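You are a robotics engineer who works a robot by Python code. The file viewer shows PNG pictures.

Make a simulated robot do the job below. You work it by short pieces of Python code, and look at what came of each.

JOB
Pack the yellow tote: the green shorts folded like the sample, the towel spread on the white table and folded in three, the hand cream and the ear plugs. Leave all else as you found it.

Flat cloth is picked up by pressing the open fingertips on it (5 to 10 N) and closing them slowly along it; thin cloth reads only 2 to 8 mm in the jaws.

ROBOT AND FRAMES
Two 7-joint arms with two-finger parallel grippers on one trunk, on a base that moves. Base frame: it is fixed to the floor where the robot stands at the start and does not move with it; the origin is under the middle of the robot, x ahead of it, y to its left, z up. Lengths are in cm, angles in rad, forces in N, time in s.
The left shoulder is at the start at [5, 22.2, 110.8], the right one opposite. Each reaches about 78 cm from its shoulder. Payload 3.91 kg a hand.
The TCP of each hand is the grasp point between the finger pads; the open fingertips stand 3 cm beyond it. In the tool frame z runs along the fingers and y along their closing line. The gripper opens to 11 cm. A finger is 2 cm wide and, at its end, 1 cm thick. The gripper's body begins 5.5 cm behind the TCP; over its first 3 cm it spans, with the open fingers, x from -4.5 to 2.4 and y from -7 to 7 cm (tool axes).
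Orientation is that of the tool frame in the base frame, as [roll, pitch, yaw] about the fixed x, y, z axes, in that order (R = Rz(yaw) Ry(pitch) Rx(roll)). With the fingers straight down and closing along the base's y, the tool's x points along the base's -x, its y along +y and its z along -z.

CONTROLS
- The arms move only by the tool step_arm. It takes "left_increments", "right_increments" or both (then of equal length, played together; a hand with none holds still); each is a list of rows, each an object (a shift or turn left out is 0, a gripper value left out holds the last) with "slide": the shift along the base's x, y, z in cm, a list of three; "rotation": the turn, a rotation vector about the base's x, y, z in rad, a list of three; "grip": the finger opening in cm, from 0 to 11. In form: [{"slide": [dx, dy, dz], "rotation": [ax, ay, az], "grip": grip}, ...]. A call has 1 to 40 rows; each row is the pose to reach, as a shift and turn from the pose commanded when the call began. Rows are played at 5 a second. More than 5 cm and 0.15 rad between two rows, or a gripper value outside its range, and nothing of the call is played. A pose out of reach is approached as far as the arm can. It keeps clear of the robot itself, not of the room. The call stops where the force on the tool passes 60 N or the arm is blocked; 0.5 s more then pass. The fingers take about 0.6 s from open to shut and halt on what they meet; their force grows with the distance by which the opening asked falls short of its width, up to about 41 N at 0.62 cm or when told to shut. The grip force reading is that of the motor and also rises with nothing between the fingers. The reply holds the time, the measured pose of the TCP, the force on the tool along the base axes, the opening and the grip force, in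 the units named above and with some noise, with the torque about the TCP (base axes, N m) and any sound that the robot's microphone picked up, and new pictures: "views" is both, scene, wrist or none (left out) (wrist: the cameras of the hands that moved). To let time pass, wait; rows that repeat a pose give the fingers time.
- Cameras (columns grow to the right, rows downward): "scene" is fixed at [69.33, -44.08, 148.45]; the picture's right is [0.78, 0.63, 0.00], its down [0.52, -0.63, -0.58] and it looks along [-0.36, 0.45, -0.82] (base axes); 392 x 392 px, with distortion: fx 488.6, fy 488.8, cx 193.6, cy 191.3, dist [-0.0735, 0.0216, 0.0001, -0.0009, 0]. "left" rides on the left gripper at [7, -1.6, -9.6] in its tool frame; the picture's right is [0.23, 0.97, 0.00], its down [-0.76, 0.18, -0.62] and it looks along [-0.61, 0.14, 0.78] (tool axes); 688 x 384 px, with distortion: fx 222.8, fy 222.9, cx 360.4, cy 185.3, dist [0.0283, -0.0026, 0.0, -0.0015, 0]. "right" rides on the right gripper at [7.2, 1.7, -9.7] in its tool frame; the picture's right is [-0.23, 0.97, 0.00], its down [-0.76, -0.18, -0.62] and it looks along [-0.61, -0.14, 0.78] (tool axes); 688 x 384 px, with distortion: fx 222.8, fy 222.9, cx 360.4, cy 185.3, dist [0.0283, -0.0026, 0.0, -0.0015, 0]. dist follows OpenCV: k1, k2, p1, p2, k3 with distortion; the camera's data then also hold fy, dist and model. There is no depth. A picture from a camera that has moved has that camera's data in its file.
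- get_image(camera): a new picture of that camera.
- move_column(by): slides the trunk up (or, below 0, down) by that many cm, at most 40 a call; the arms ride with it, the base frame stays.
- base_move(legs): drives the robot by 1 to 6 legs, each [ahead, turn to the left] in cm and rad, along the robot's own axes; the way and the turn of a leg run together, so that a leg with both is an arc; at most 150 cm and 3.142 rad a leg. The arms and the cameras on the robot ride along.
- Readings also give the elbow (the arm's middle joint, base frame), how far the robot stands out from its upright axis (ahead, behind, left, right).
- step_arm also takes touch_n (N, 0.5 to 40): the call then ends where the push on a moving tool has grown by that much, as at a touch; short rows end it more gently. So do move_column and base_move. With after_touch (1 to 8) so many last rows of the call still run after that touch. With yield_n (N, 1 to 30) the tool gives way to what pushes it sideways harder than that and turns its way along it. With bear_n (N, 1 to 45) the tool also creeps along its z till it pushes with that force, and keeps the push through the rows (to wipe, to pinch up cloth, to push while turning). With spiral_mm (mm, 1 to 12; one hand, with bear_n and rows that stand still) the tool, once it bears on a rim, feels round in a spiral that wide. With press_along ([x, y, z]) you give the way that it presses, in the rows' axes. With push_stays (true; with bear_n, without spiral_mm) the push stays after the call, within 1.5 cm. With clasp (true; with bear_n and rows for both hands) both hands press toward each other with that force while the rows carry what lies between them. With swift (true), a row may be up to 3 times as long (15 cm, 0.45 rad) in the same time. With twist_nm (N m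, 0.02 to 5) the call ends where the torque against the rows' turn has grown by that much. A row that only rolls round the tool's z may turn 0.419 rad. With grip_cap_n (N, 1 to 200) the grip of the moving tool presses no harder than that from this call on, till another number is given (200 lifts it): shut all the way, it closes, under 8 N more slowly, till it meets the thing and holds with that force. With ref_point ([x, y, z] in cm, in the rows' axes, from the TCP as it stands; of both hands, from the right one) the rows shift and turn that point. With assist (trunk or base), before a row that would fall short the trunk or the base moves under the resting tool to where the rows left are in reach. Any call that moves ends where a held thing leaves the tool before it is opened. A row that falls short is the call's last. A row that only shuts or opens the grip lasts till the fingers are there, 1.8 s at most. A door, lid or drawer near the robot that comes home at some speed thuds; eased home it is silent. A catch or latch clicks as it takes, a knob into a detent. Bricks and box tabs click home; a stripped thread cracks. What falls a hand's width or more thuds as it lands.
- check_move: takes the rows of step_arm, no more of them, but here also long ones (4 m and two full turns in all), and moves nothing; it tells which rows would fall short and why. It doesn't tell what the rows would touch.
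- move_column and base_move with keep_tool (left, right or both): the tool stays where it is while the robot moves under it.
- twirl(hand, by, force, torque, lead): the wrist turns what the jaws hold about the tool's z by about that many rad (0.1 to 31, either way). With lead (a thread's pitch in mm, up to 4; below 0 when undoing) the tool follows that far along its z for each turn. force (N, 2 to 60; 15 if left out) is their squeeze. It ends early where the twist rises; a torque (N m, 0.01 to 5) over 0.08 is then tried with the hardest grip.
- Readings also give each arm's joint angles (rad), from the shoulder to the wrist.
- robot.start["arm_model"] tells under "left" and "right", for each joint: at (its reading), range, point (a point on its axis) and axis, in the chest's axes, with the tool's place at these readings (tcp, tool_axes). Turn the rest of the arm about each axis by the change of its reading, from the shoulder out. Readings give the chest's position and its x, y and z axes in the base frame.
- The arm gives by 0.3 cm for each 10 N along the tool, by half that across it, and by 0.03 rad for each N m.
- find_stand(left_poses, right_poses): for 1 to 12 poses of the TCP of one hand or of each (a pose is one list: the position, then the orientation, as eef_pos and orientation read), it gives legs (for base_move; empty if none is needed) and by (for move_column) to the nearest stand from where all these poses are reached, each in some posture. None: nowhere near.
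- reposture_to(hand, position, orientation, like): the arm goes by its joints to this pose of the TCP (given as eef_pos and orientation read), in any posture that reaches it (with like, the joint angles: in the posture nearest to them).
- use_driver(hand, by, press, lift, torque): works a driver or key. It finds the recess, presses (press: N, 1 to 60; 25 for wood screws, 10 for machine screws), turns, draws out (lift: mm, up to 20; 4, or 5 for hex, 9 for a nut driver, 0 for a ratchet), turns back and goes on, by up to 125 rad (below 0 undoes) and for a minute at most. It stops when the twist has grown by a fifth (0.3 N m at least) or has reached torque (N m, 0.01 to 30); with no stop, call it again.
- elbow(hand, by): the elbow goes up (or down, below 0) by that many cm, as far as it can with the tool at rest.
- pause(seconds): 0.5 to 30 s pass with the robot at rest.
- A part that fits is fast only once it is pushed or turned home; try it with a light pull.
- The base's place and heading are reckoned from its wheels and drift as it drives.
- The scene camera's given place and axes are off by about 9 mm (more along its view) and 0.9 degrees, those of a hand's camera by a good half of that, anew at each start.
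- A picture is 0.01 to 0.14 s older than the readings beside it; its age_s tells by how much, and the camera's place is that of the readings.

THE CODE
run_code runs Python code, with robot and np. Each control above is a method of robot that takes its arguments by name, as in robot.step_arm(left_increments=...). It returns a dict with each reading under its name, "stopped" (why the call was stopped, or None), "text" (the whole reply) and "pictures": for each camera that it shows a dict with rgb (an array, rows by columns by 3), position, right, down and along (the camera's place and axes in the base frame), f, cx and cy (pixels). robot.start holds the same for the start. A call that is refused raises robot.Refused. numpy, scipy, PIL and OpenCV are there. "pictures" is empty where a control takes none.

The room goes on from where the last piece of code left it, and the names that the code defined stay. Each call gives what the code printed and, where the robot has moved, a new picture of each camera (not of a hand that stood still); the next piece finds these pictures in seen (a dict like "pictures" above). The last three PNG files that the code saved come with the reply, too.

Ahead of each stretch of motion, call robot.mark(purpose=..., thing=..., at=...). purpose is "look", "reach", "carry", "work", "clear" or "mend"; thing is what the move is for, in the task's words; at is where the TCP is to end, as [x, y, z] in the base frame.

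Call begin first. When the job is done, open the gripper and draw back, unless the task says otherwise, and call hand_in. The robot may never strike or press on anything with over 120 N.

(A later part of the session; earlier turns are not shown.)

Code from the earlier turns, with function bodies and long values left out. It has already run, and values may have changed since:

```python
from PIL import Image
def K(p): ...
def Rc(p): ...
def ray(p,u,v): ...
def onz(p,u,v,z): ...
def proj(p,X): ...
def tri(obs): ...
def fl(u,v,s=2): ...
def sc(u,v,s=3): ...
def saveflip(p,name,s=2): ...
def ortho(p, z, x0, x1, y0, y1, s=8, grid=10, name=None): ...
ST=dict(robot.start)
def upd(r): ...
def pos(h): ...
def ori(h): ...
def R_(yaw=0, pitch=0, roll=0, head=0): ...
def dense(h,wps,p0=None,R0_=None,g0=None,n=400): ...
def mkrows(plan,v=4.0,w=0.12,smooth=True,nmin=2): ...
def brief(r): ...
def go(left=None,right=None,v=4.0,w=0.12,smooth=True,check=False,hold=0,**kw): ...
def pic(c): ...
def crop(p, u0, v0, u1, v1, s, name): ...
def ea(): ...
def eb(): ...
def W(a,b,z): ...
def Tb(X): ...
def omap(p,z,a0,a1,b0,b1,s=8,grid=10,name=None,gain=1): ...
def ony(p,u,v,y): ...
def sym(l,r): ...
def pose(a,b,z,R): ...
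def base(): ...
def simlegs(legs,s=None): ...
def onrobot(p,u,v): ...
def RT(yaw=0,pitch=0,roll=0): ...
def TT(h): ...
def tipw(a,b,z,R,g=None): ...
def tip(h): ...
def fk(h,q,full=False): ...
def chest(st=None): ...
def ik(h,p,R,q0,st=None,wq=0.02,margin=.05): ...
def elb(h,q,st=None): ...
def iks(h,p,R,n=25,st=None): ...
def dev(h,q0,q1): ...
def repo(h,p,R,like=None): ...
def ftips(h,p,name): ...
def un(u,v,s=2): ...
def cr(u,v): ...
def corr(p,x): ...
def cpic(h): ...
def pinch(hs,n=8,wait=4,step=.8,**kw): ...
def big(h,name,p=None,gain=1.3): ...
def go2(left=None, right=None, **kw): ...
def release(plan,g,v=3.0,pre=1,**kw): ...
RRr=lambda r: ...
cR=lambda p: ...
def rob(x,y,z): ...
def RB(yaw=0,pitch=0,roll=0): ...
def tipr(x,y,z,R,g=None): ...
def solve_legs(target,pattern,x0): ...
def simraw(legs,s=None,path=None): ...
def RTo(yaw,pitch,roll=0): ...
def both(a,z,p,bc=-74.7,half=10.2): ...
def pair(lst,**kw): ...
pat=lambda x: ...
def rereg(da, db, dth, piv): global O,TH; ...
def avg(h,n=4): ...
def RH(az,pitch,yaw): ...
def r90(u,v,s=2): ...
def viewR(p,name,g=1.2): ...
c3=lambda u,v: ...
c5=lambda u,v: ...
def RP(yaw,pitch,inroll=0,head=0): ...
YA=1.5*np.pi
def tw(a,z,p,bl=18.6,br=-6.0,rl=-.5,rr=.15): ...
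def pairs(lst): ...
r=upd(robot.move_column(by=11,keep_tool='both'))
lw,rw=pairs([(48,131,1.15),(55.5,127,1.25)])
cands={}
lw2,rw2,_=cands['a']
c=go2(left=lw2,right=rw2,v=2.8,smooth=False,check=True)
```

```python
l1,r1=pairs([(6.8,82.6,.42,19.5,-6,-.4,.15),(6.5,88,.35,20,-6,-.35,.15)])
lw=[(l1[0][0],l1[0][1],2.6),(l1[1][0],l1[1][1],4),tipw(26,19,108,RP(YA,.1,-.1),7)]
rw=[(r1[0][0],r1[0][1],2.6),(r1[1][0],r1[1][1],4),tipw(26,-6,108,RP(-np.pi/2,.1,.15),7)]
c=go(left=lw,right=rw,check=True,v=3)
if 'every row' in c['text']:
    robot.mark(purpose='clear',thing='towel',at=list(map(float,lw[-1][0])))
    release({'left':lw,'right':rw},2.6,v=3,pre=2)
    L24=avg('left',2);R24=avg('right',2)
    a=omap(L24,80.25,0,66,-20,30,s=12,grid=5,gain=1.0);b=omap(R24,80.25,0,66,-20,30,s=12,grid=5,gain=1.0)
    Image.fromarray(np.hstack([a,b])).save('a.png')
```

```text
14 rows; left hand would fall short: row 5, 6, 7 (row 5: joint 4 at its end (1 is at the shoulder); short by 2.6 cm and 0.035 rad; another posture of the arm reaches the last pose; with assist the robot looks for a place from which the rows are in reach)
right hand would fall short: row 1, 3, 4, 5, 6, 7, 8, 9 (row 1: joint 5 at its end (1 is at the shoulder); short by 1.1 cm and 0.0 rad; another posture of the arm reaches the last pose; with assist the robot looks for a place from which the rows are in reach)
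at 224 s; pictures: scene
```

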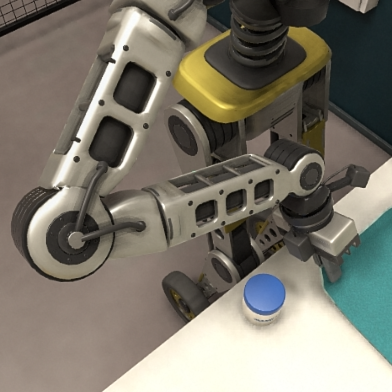

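```python
print(ST['right_joint angles'],ST['left_joint angles'])
l1,r1=pairs([(7,82.4,.18,19.5,-6,-.35,.15),(8,88,.02,20,-6,-.25,.15)])
lw=[(l1[0][0],l1[0][1],2.6),(l1[1][0],l1[1][1],4),tipw(26,19,106,RP(YA,.05,-.1),7)]
rw=[(r1[0][0],r1[0][1],2.6),(r1[1][0],r1[1][1],4),tipw(26,-6,106,RP(-np.pi/2,.05,.15),7)]
c=go(left=lw,right=rw,check=True,v=3)
if 'every row' in c['text']:
    robot.mark(purpose='clear',thing='towel',at=list(map(float,lw[-1][0])))
    release({'left':lw,'right':rw},2.6,v=3,pre=2)
    L24=avg('left',2);R24=avg('right',2)
    a=omap(L24,80.25,0,66,-20,30,s=12,grid=5,gain=1.0);b=omap(R24,80.25,0,66,-20,30,s=12,grid=5,gain=1.0)
    Image.fromarray(np.hstack([a,b])).save('a.png')
```

```text
[0.719, 1.052, -1.574, 2.361, -2.861, 1.18, -0.065] [0.272, 0.866, -1.082, 2.264, -2.754, 0.983, 2.705]
14 rows; every row is in reach
t 228.3 stop=None
 left p[81.93, 17.3, 108.99] o[3.096, 0.101, 1.384] F[-2.6, -0.4, -0.9] w7.01 gf0.1
 right p[77.19, -8.02, 108.88] o[3.093, -0.15, 1.394] F[-1.5, 0.9, -2.4] w6.96 gf0.1
  | left joints allow a turn about the tool's z of: [5.585, -0.349]
  | right joints allow a turn about the tool's z of: [3.491, -2.269]
  | stops so far: 1
at 228 s; pictures: scene, right, left, a.png
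```

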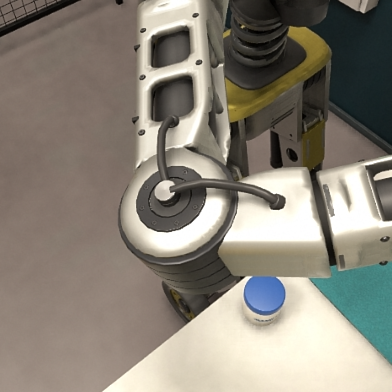

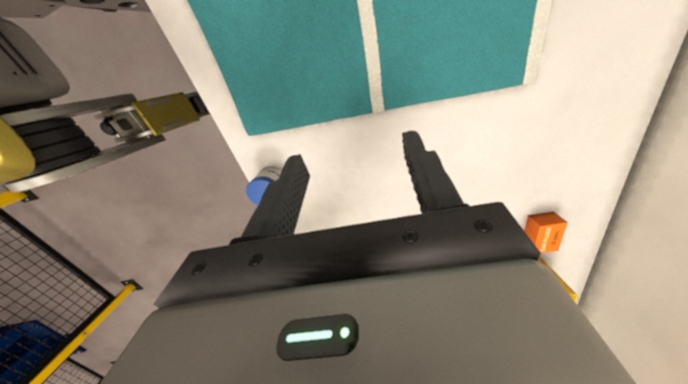

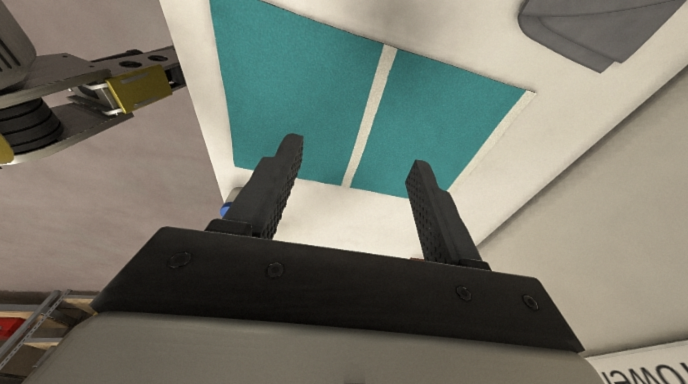

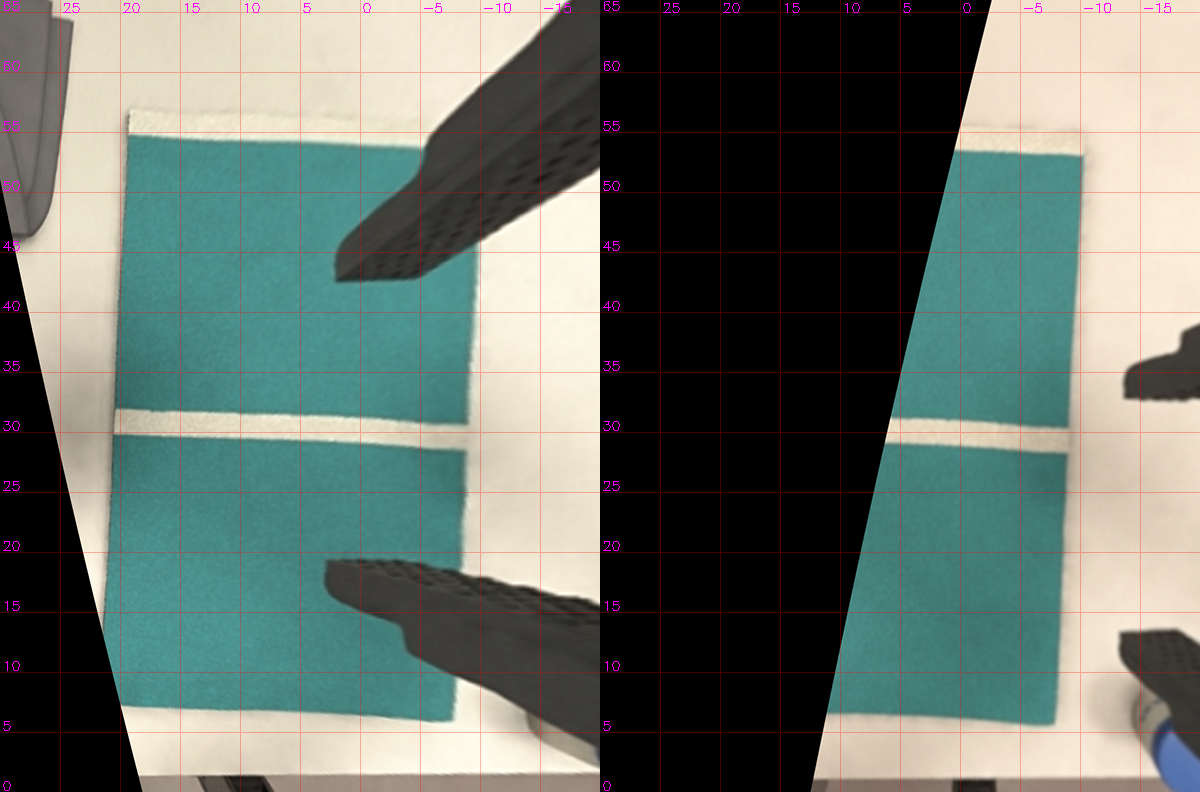

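```python
for j4 in (2.45,2.51,0.5,0.3):
    pts=fk('right',[1.5,.3,-1.5,j4,-1.5,1,0],True)[2];print(j4,round(np.linalg.norm(pts[5]-pts[1]),1),end='; ')
robot.mark(purpose='reach',thing='towel',at=list(map(float,W(40.8,17.9,86))))
r=upd(robot.move_column(by=-11));brief(r)
r=upd(robot.base_move(legs=[[3.8,-0.05]]));brief(r);print(base(),tip('left'),tip('right'))
HW=-0.05
lw=[tipw(40.8,17.9,85.5,RP(YA,0,0,HW),6)];rw=[tipw(39.6,-7.2,85.5,RP(-np.pi/2,0,0,HW),6)]
c=go(left=lw,right=rw,check=True)
if 'every row' in c['text']:
    go(left=lw,right=rw,v=3.5)
    L25=avg('left',2);R25=avg('right',2)
    a=omap(L25,80.25,10,66,-20,30,s=13,grid=5,gain=1.0);b=omap(R25,80.25,10,66,-20,30,s=13,grid=5,gain=1.0)
    Image.fromarray(np.hstack([a,b])).save('a.png');print(ST['right_joint angles'],ST['left_joint angles'])
```

```text
2.45 23.6; 2.51 22.0; 0.5 57.7; 0.3 58.5; t 230.6 stop=None
 left p[81.89, 17.32, 98.1] o[3.094, 0.101, 1.384] F[-2.8, -0.7, 0.4] w7.01 gf0.1
 right p[77.16, -7.99, 98.02] o[3.091, -0.152, 1.395] F[-0.6, -0.2, -1.9] w6.96 gf0.0
  | stops so far: 1
t 231.7 stop=None
 left p[85.63, 14.13, 98.0] o[3.096, 0.101, 1.333] F[-2.3, -0.4, -0.2] w7.01 gf0.1
 right p[79.66, -10.91, 97.89] o[3.093, -0.15, 1.344] F[0.3, -0.2, -1.3] w6.96 gf0.0
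  | stops so far: 1
[-17.84   10.12   -0.034] [30.2  16.56 95.02] [28.91 -8.4  94.93]
5 rows; every row is in reach
t 234.0 stop=None
 left p[96.33, 13.23, 88.52] o[3.14, 0.002, 1.335] F[-2.1, 1.1, -0.8] w6.01 gf0.1
 right p[90.59, -11.26, 88.43] o[-3.14, -0.002, 1.34] F[-0.9, 0.0, -0.3] w5.95 gf0.1
  | left joints allow a turn about the tool's z of: [5.236, -0.873]
  | right joints allow a turn about the tool's z of: [4.014, -1.92]
  | stops so far: 1
[1.415, 0.347, -1.368, 0.981, -1.773, 1.613, -0.942] [1.417, 0.185, -1.346, 0.866, -1.813, 1.618, 2.208]
at 234 s; pictures: scene, right, left, a.png
```

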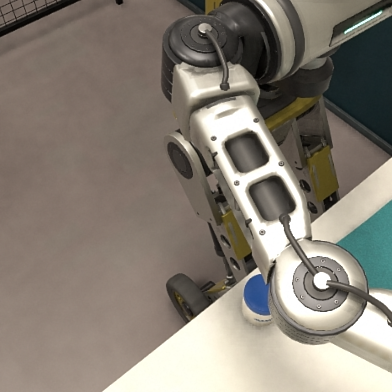

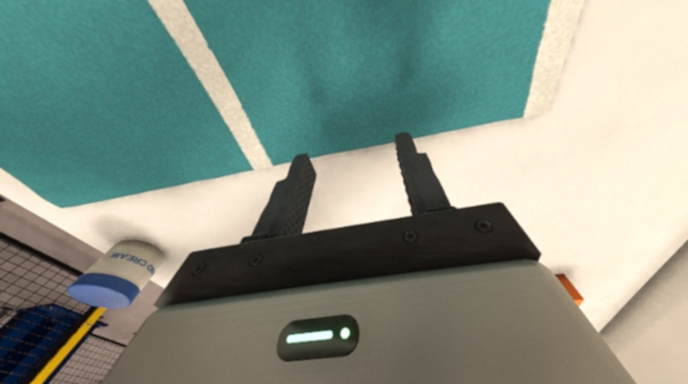

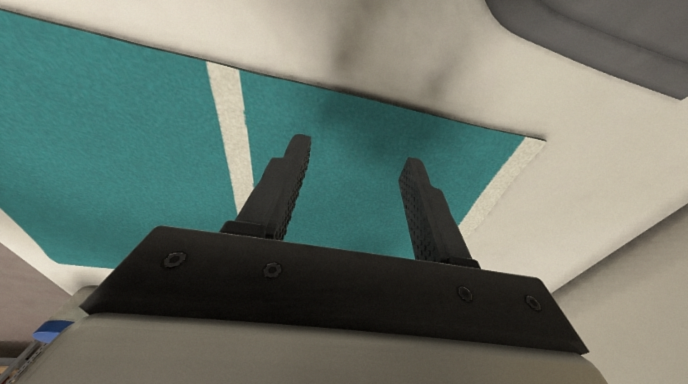

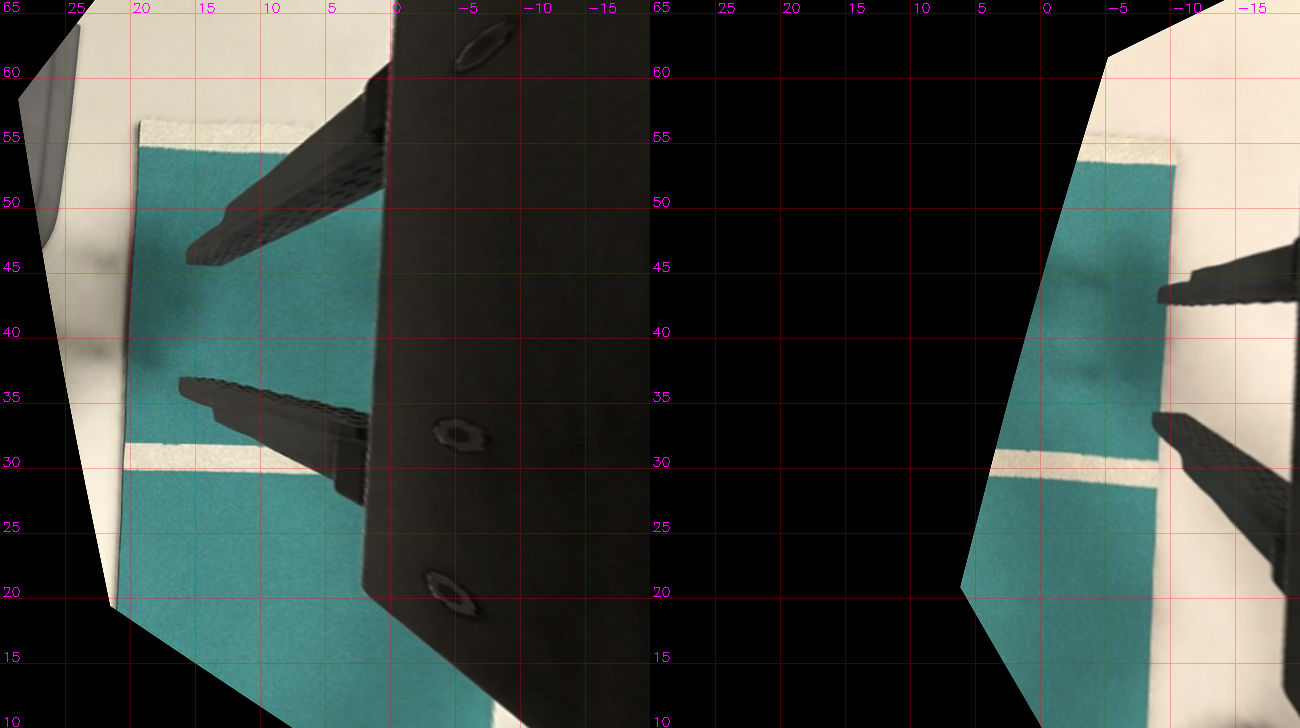

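```python
robot.mark(purpose='work',thing='towel',at=list(map(float,W(40.6,17.9,83.3))))
go(left=[tipw(40.55,17.9,80.7,RP(YA,0,0,HW))],right=[tipw(39.45,-7.2,80.6,RP(-np.pi/2,0,0,HW))],v=2.5)
pinch(['left','right'],n=8,wait=3,step=.7)
```

```text
t 235.1 stop=None
 left p[96.13, 13.21, 83.69] o[3.142, 0.002, 1.346] F[-1.9, 0.7, 1.6] w6.01 gf0.1
 right p[90.45, -11.2, 83.61] o[3.138, 0.002, 1.342] F[0.4, 1.7, 0.0] w5.95 gf0.1
  | left joints allow a turn about the tool's z of: [5.236, -0.873]
  | right joints allow a turn about the tool's z of: [4.014, -1.92]
  | stops so far: 1
t 243.1 stop=None
 left p[96.08, 13.2, 83.39] o[-3.142, 0.002, 1.34] F[-3.1, 0.1, 8.4] w0.73 gf29.1
 right p[90.47, -11.11, 83.36] o[3.135, 0.002, 1.335] F[-0.1, 1.6, 7.2] w0.61 gf9.4
  | left joints allow a turn about the tool's z of: [5.061, -0.873]
  | right joints allow a turn about the tool's z of: [4.014, -1.92]
  | stops so far: 1
[array([40.53, 17.84, 80.39]), array([39.43, -7.09, 80.36])]
at 243 s; pictures: scene, right, left
```

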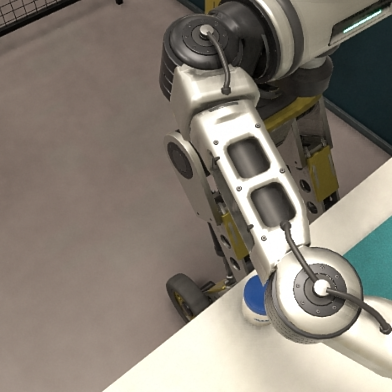

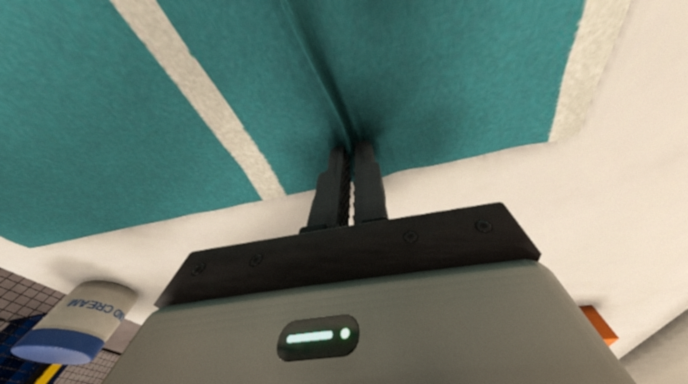

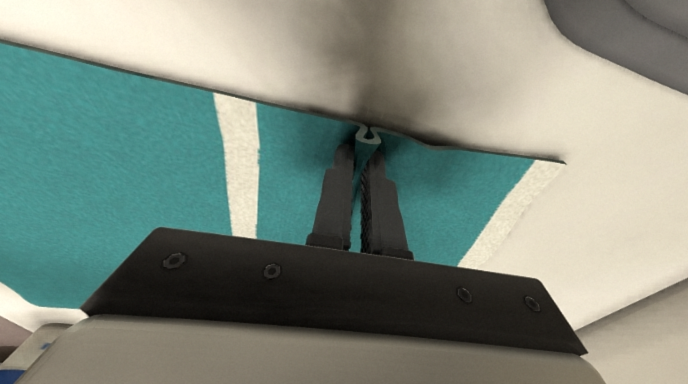

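```python
def tp(a,z,p,bc=8.9,half=12.45,hw=HW,rl=0,rr=0):
    b=bc+hw*(a-40)
    return tipw(a-hw*half,b+half,z,RP(YA,p,rl,hw)),tipw(a+hw*half,b-half,z,RP(-np.pi/2,p,rr,hw))
def tps(lst):
    ws=[tp(*x) for x in lst];return [w[0] for w in ws],[w[1] for w in ws]
lw,rw=tps([(39,89,.08,5.45),(38,102,.3,6),(41.5,113,.55,8.6)])
lw2,rw2=tps([(43,112.5,.58),(27,96.5,.42),(15,84.5,.25),(13,82.3,.22)])
c=go2(left=lw+lw2,right=rw+rw2,check=True,v=2.6)
c=go2(left=lw,right=rw,check=True,v=2.6)
if 'every row' in c['text']:
    robot.mark(purpose='work',thing='towel',at=list(map(float,lw[-1][0])))
    go2(left=lw,right=rw,v=2.6)
    L26=cpic('left');R26=cpic('right')
    for p,n in((L26,'l.png'),(R26,'r.png')): Image.fromarray(np.clip(p['rgb']*1.2,0,255).astype(np.uint8)).resize((1376,768),Image.LANCZOS).save(n)
```

```text
31 rows; every row is in reach
14 rows; every row is in reach
t 246.4 stop=None
 left p[96.76, 16.37, 115.03] o[2.597, -0.002, 1.34] F[-2.9, -2.0, -1.8] w0.48 gf40.9
 right p[90.98, -8.02, 115.03] o[2.595, 0.0, 1.342] F[-1.0, 1.9, -2.1] w0.53 gf6.1
  | left joints allow a turn about the tool's z of: [5.411, -0.698]
  | right joints allow a turn about the tool's z of: [3.84, -2.269]
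  | stops so far: 1
tips [ 42.18  21.02 112.46] [ 40.91  -4.02 112.47]
at 246 s; pictures: scene, right, left, l.png, r.png
```

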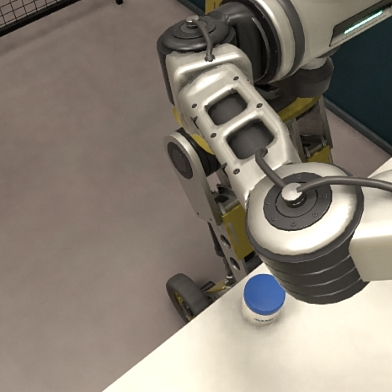

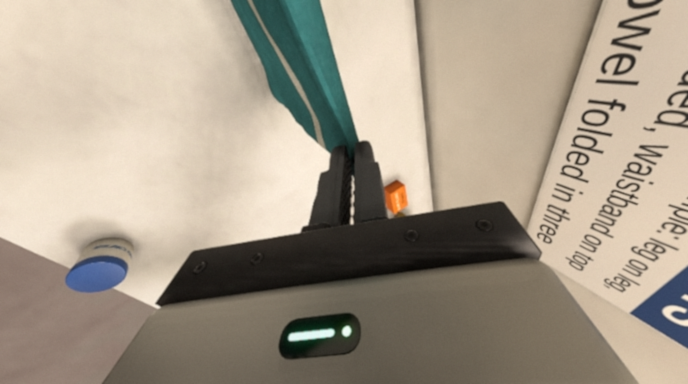

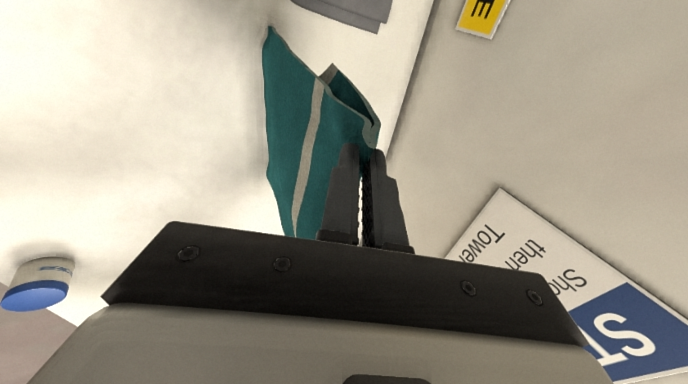

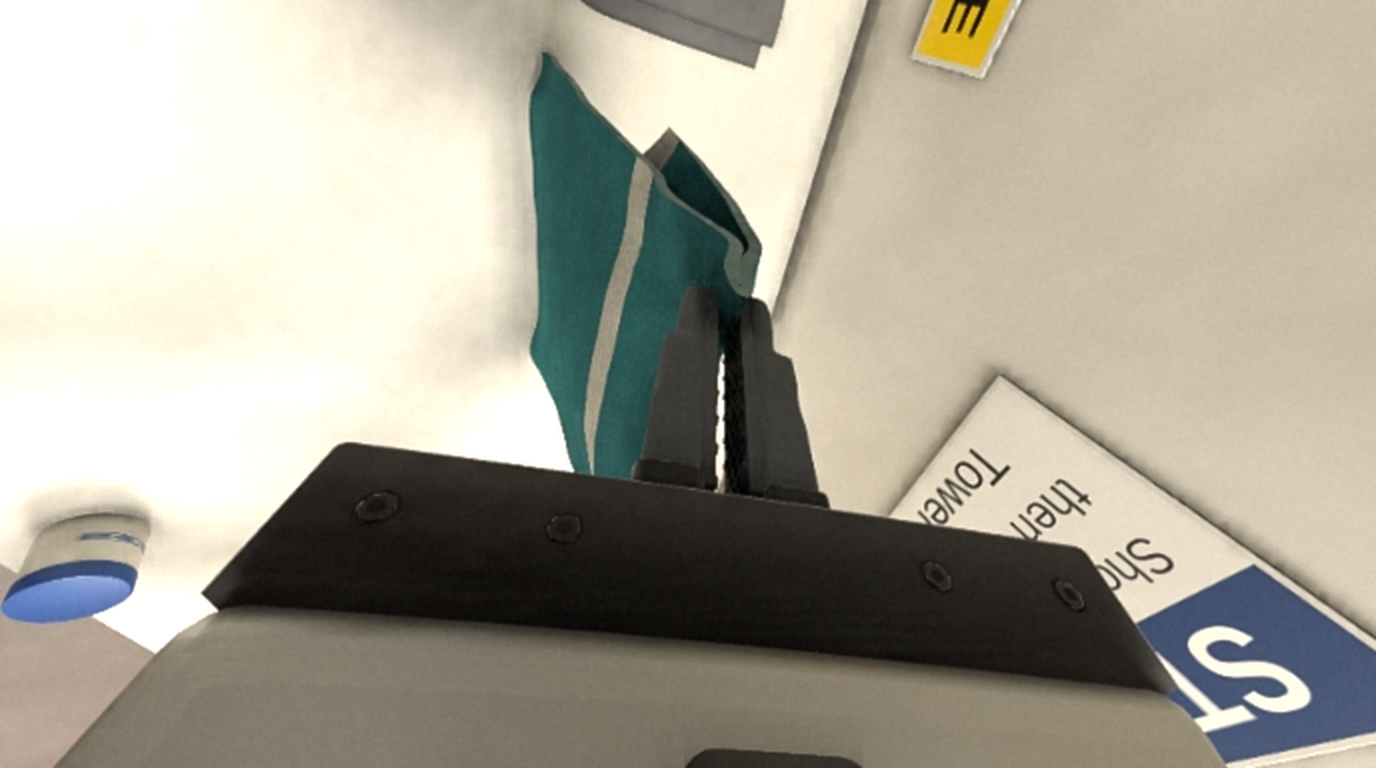

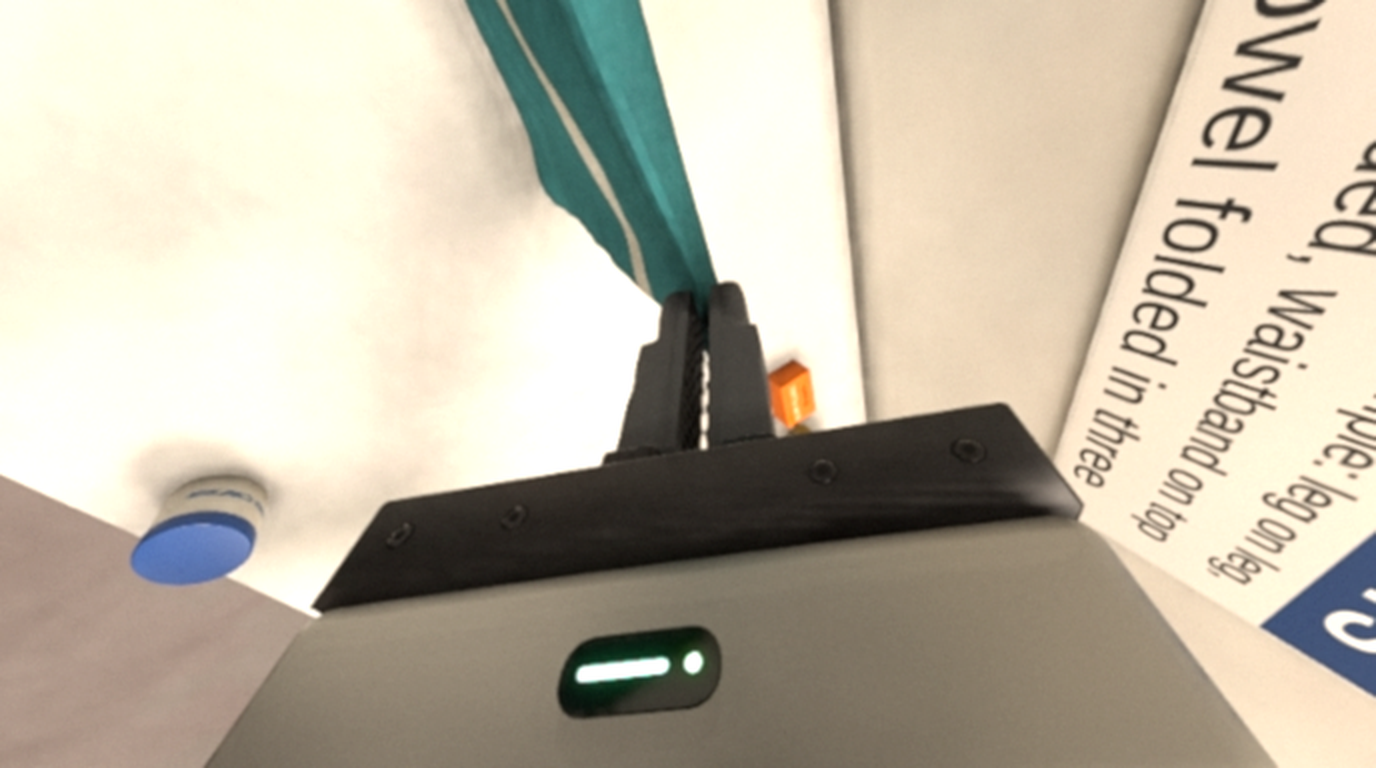

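```python
X,e=tri([(L26,*un(532,352)),(R26,*un(545,190))]);print('corner R',Tb(X),e)
for z in (80.1,81,82): print(z,Tb(onz(L26,*un(545,52),z)),Tb(onz(L26,*un(533,200),z)),Tb(onz(L26,*un(532,352),z)))
im=np.clip(L26['rgb'][0:240,230:400]*1.15,0,255).astype(np.uint8)
Image.fromarray(im).resize((850,1200),Image.LANCZOS).save('l.png')
```

```text
corner R [42.09 -4.91 80.42] [array([-0.6,  0.1]), array([ 0.6, -0.3])]
80.1 [45.47 22.85 80.1 ] [43.69 11.82 80.1 ] [42.27 -5.16 80.1 ]
81 [45.24 22.98 81.  ] [43.5  12.18 81.  ] [42.11 -4.44 81.  ]
82 [44.98 23.12 82.  ] [43.28 12.58 82.  ] [41.93 -3.63 82.  ]
at 246 s; pictures: l.png
```

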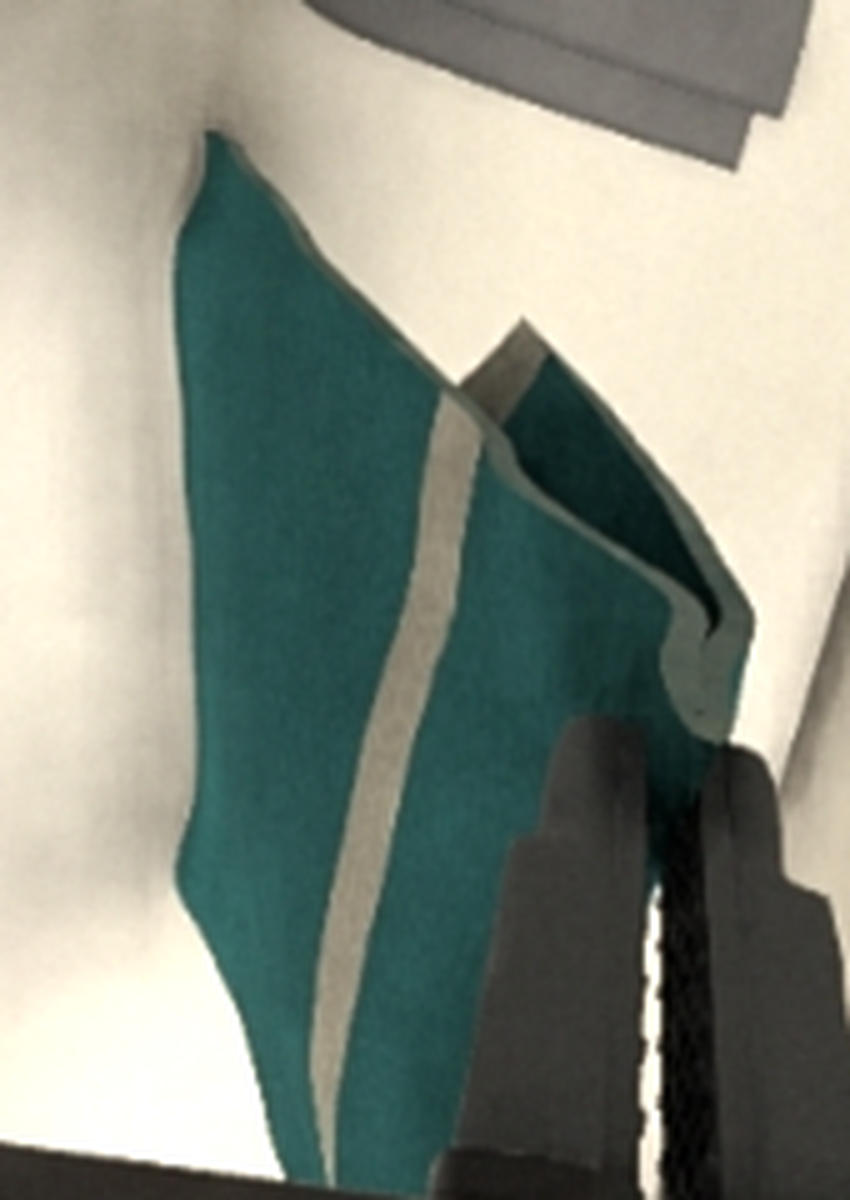

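```python
lw2,rw2=tps([(43,113.2,.58),(42.6,112.2,.58),(38.5,109.8,.54),(26,96.8,.4),(13.8,84.4,.2),(11.6,82.1,.16)])
c=go2(left=lw2,right=rw2,check=True,v=2.4,smooth=False)
if 'every row' in c['text']:
    robot.mark(purpose='work',thing='towel',at=list(map(float,lw2[-1][0])))
    go2(left=lw2,right=rw2,v=2.4,smooth=False)
    L27=cpic('left');R27=cpic('right')
    a=omap(L27,80.4,0,50,-15,32,s=14,grid=5,gain=1.1);b=omap(R27,80.4,0,50,-15,32,s=14,grid=5,gain=1.1)
    Image.fromarray(np.hstack([a,b])).save('a.png');print(ST['right_joint angles'],ST['left_joint angles'])
```

```text
20 rows; every row is in reach
t 253.1 stop=None
 left p[68.62, 23.27, 85.1] o[2.976, 0.003, 1.346] F[-0.4, -0.7, 1.8] w0.48 gf41.2
 right p[62.88, -0.97, 85.08] o[2.983, 0.004, 1.339] F[-0.2, 1.2, -0.1] w0.52 gf5.6
  | left joints allow a turn about the tool's z of: [6.283, 0.0]
  | right joints allow a turn about the tool's z of: [2.967, -3.316]
  | stops so far: 1
tips [12.2  22.75 82.14] [10.92 -2.13 82.12]
[1.22, 0.705, -1.541, 2.421, -2.054, 1.665, 0.133] [0.812, 0.744, -1.124, 2.449, -2.187, 1.878, 3.012]
at 253 s; pictures: scene, right, left, a.png
```

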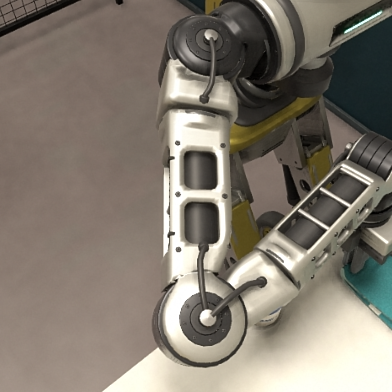

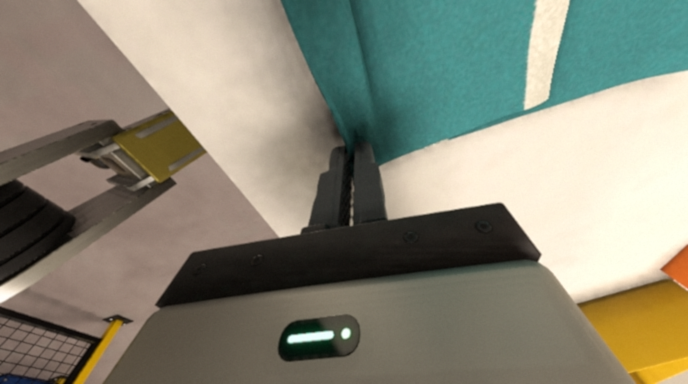

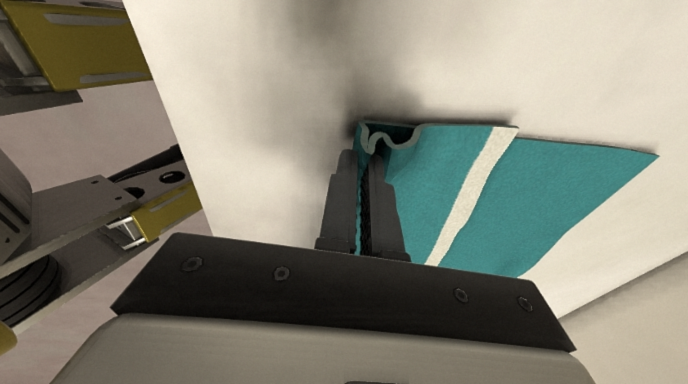

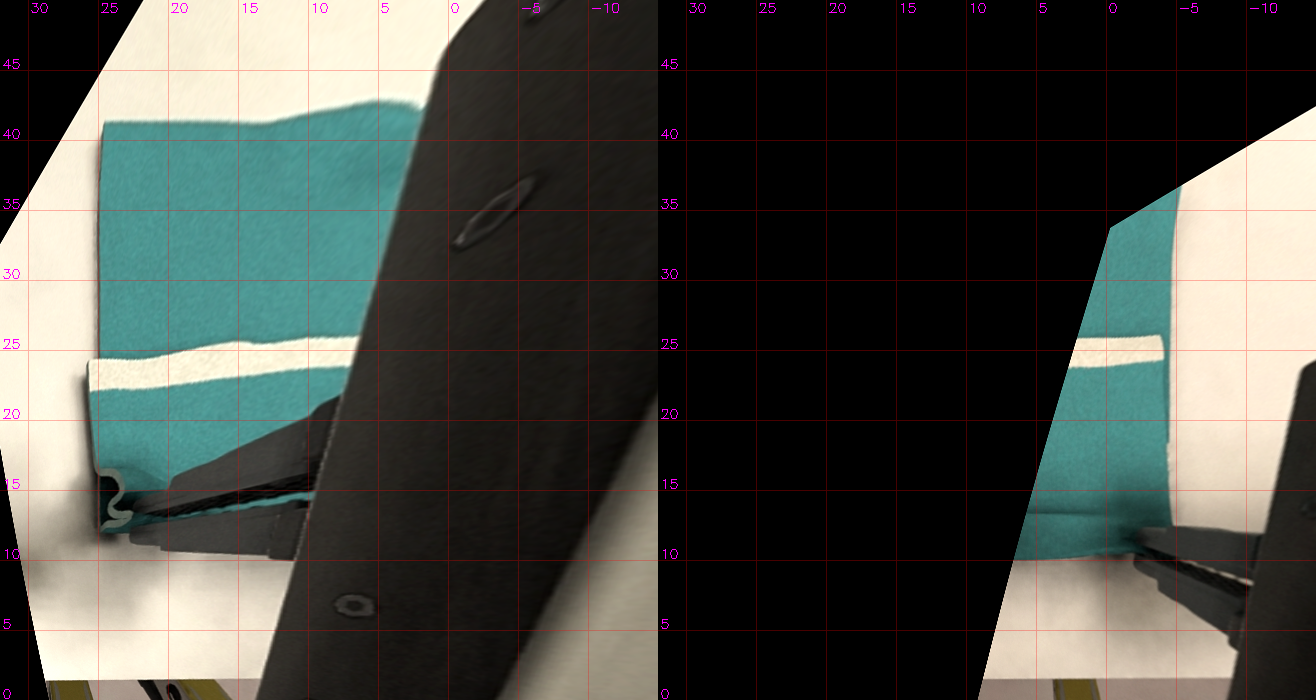

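```python
def tp2(a,z,p,dy=0):
    l,r=tp(a,z,p); return (tipw(*Tb(l[0]+3*l[1].apply([0,0,1])),RP(YA-dy,p,0,HW)),r)
l,r_=tp2(8.6,81.9,.03,.1)
c=go2(left=[l],right=[r_],check=True,v=1.5)
if 'every row' in c['text']:
    go2(left=[l],right=[r_],v=1.5)
    L27=cpic('left');R27=cpic('right')
    a=omap(L27,80.4,0,50,-15,32,s=14,grid=5,gain=1.1);b=omap(R27,80.4,0,50,-15,32,s=14,grid=5,gain=1.1)
    Image.fromarray(np.hstack([a,b])).save('a.png');print(ST['right_joint angles'],ST['left_joint angles'])
    big('left','l.png',L27,1.2)
```

```text
3 rows; every row is in reach
t 254.2 stop=None
 left p[66.11, 23.91, 84.93] o[3.114, 0.0, 1.236] F[0.5, -1.4, -1.6] w0.48 gf40.8
 right p[60.45, -0.43, 84.92] o[3.114, -0.007, 1.339] F[0.8, 0.6, -1.6] w0.52 gf6.0
  | left joints allow a turn about the tool's z of: [6.109, 0.0]
  | right joints allow a turn about the tool's z of: [2.967, -3.142]
  | stops so far: 1
tips [ 9.2  22.94 81.93] [ 8.04 -1.99 81.92]
[1.196, 0.714, -1.513, 2.426, -1.93, 1.655, 0.131] [0.805, 0.742, -1.114, 2.45, -2.044, 1.901, 2.944]
at 254 s; pictures: scene, right, left, a.png, l.png
```

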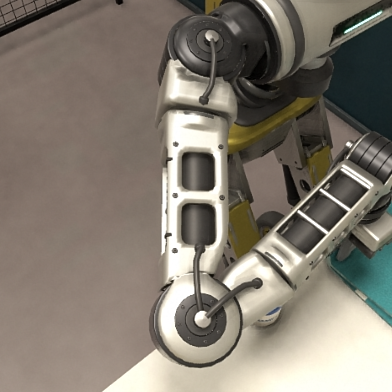

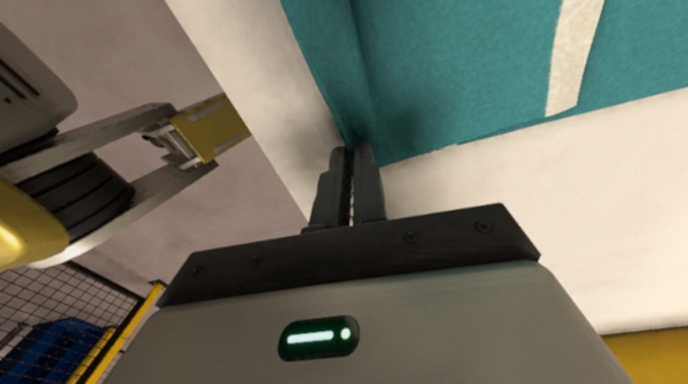

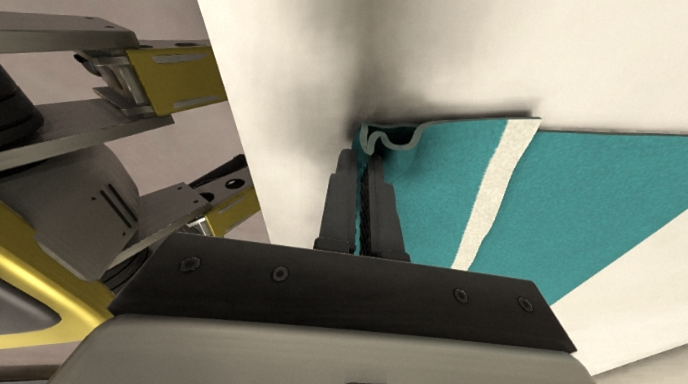

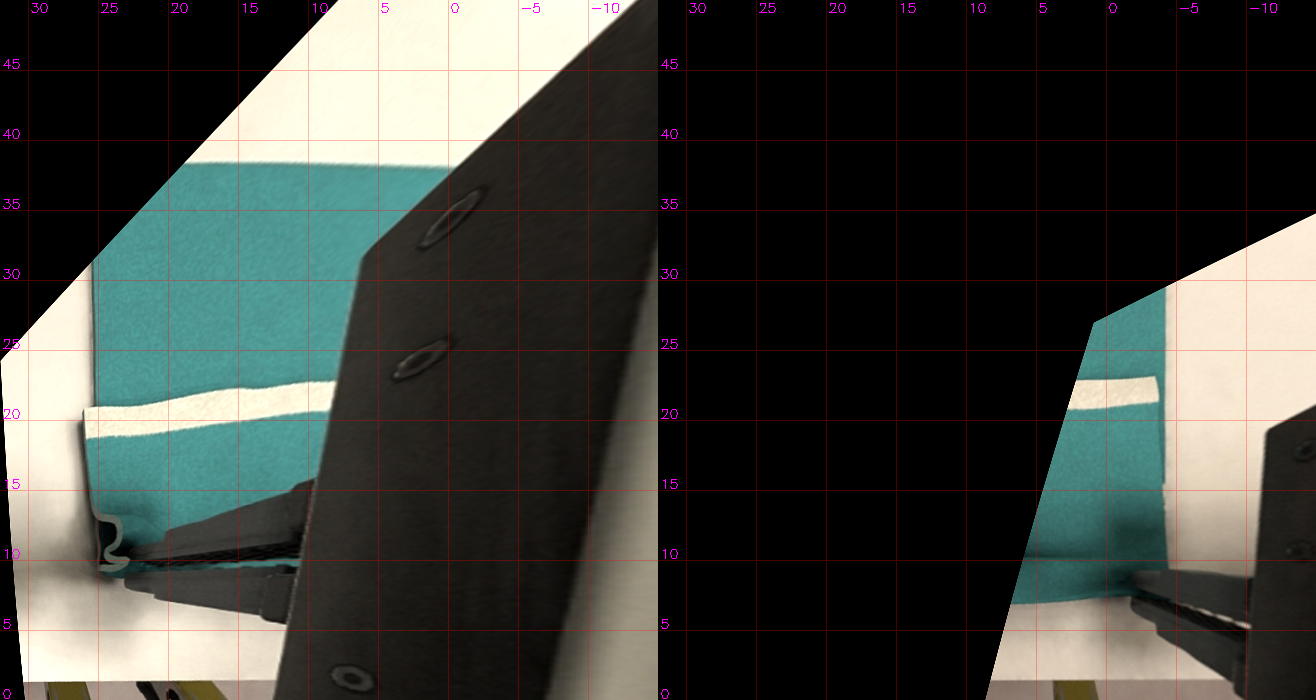

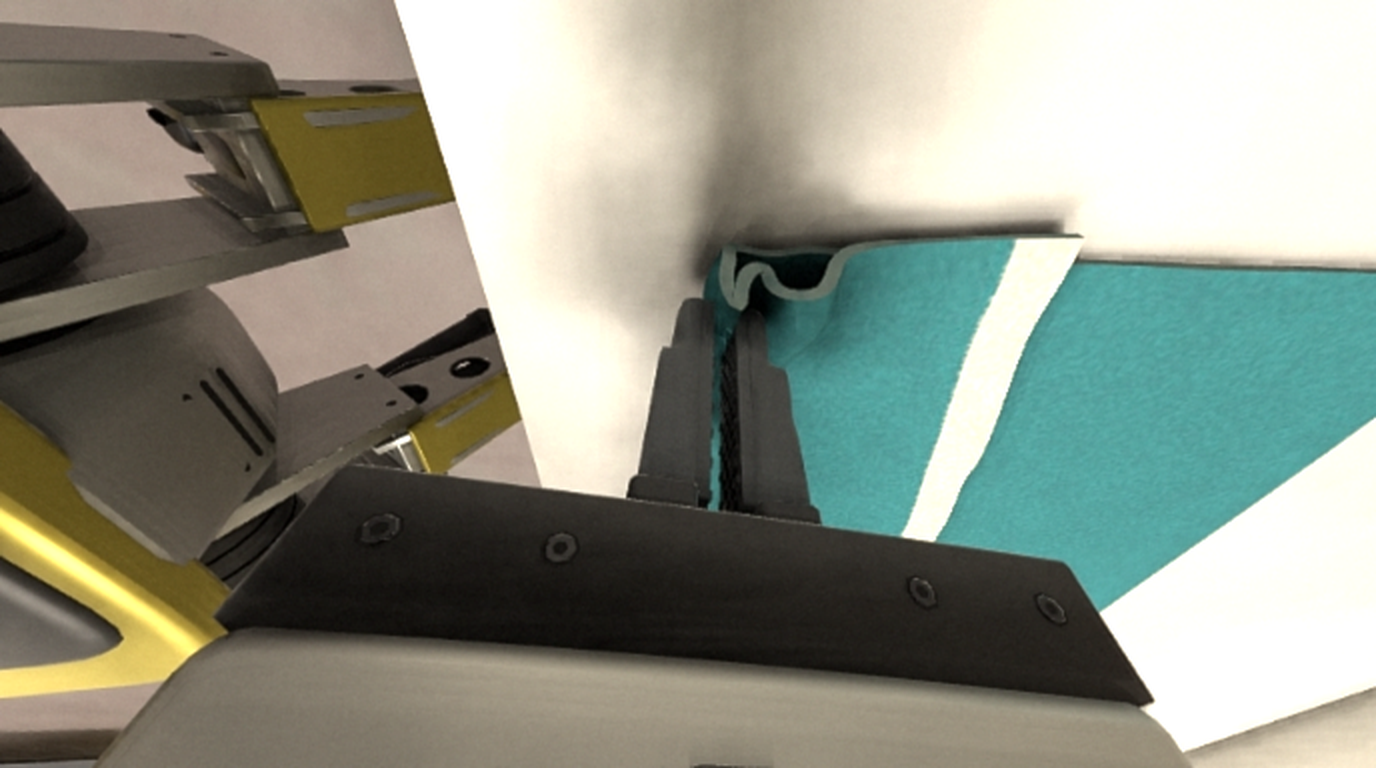

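```python
(l1,r1),(l2,r2),(l3,r3)=tp2(6.2,81.7,-.08,.12),tp2(7.5,86,-.06,.14),tp2(24,94,0,.05)
lw=[(l1[0],l1[1],2.4),(l2[0],l2[1],4),(l3[0],l3[1],6)];rw=[(r1[0],r1[1],2.4),(r2[0],r2[1],4),(r3[0],r3[1],6)]
c=go(left=lw,right=rw,check=True,v=2.5)
if 'every row' in c['text']:
    robot.mark(purpose='clear',thing='towel',at=list(map(float,lw[-1][0])))
    release({'left':lw,'right':rw},2.4,v=2.5,pre=2)
    L28=avg('left',2);R28=avg('right',2)
    a=omap(L28,80.4,0,45,-15,32,s=14,grid=5,gain=1.1);b=omap(R28,80.4,0,45,-15,32,s=14,grid=5,gain=1.1)
    Image.fromarray(np.hstack([a,b])).save('a.png');big('left','l.png',L28,1.2)
```

```text
11 rows; every row is in reach
t 257.9 stop=None
 left p[81.26, 20.33, 96.94] o[-3.14, -0.005, 1.288] F[-3.5, -0.4, 0.3] w5.98 gf0.1
 right p[75.48, -3.93, 96.95] o[3.14, 0.007, 1.34] F[-1.2, 1.0, -1.7] w6.03 gf0.1
  | left joints allow a turn about the tool's z of: [5.585, -0.175]
  | right joints allow a turn about the tool's z of: [3.316, -2.618]
  | stops so far: 1
at 258 s; pictures: scene, right, left, a.png, l.png
```

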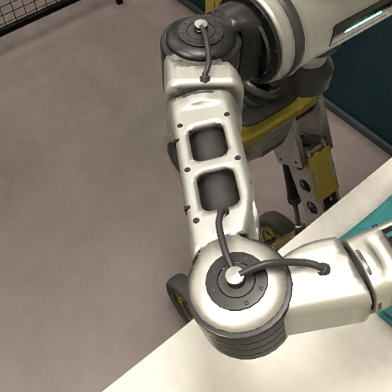

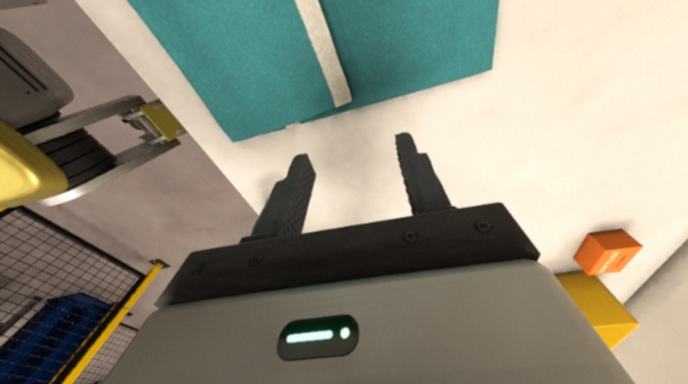

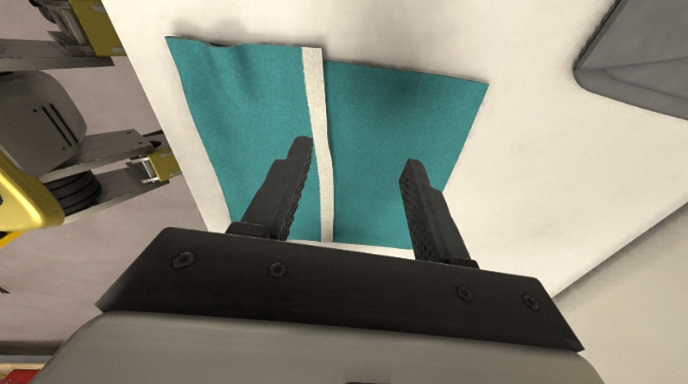

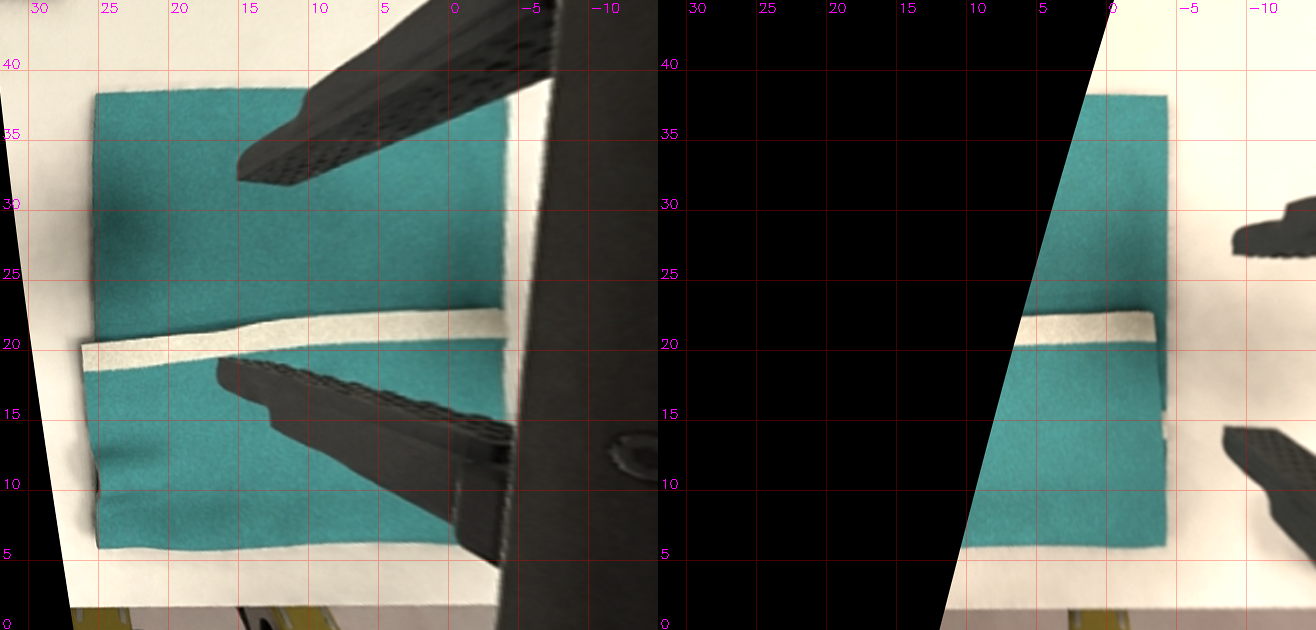

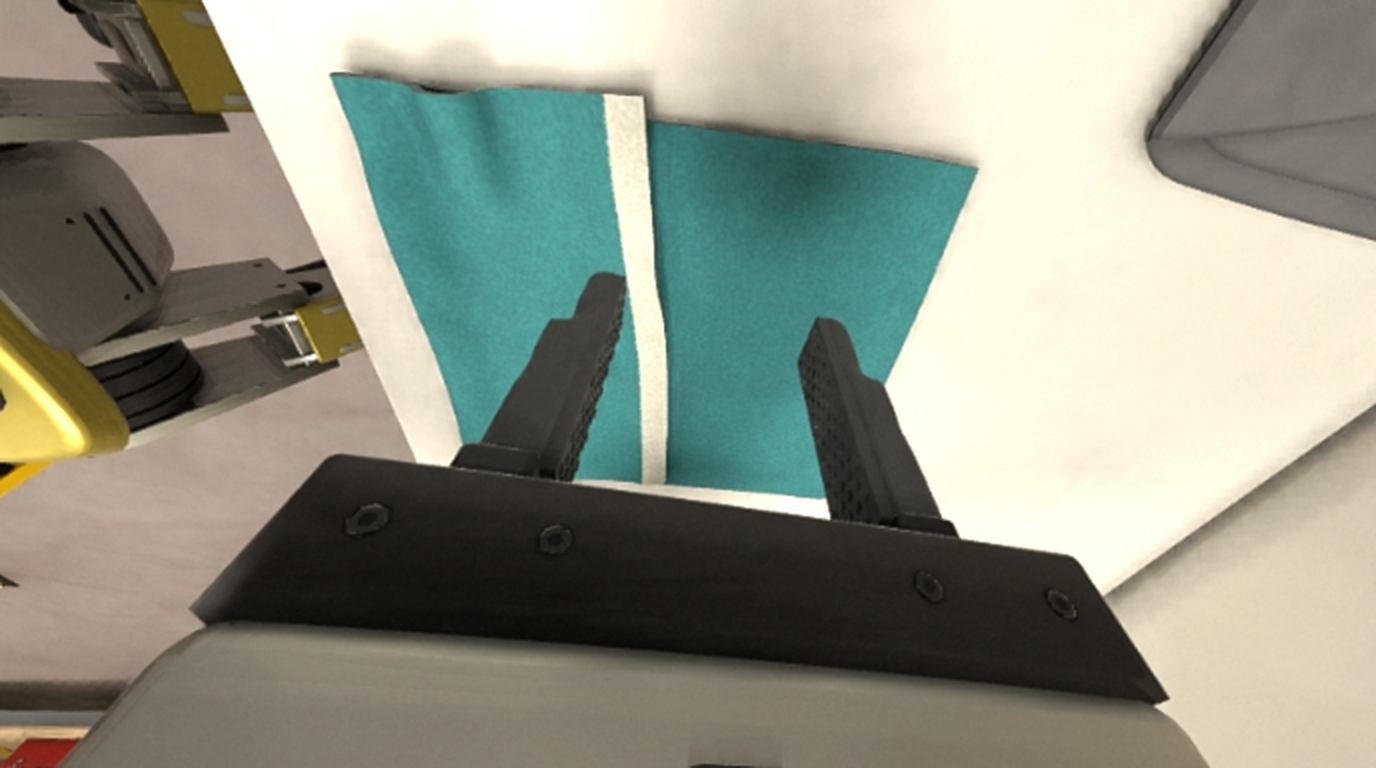

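```python
import inspect
print(base(),tip('left'),tip('right'))
```

```text
[-17.81   10.12   -0.034] [24.66 22.19 93.94] [23.38 -2.75 93.95]
at 258 s; pictures: none, as the robot has not moved
```

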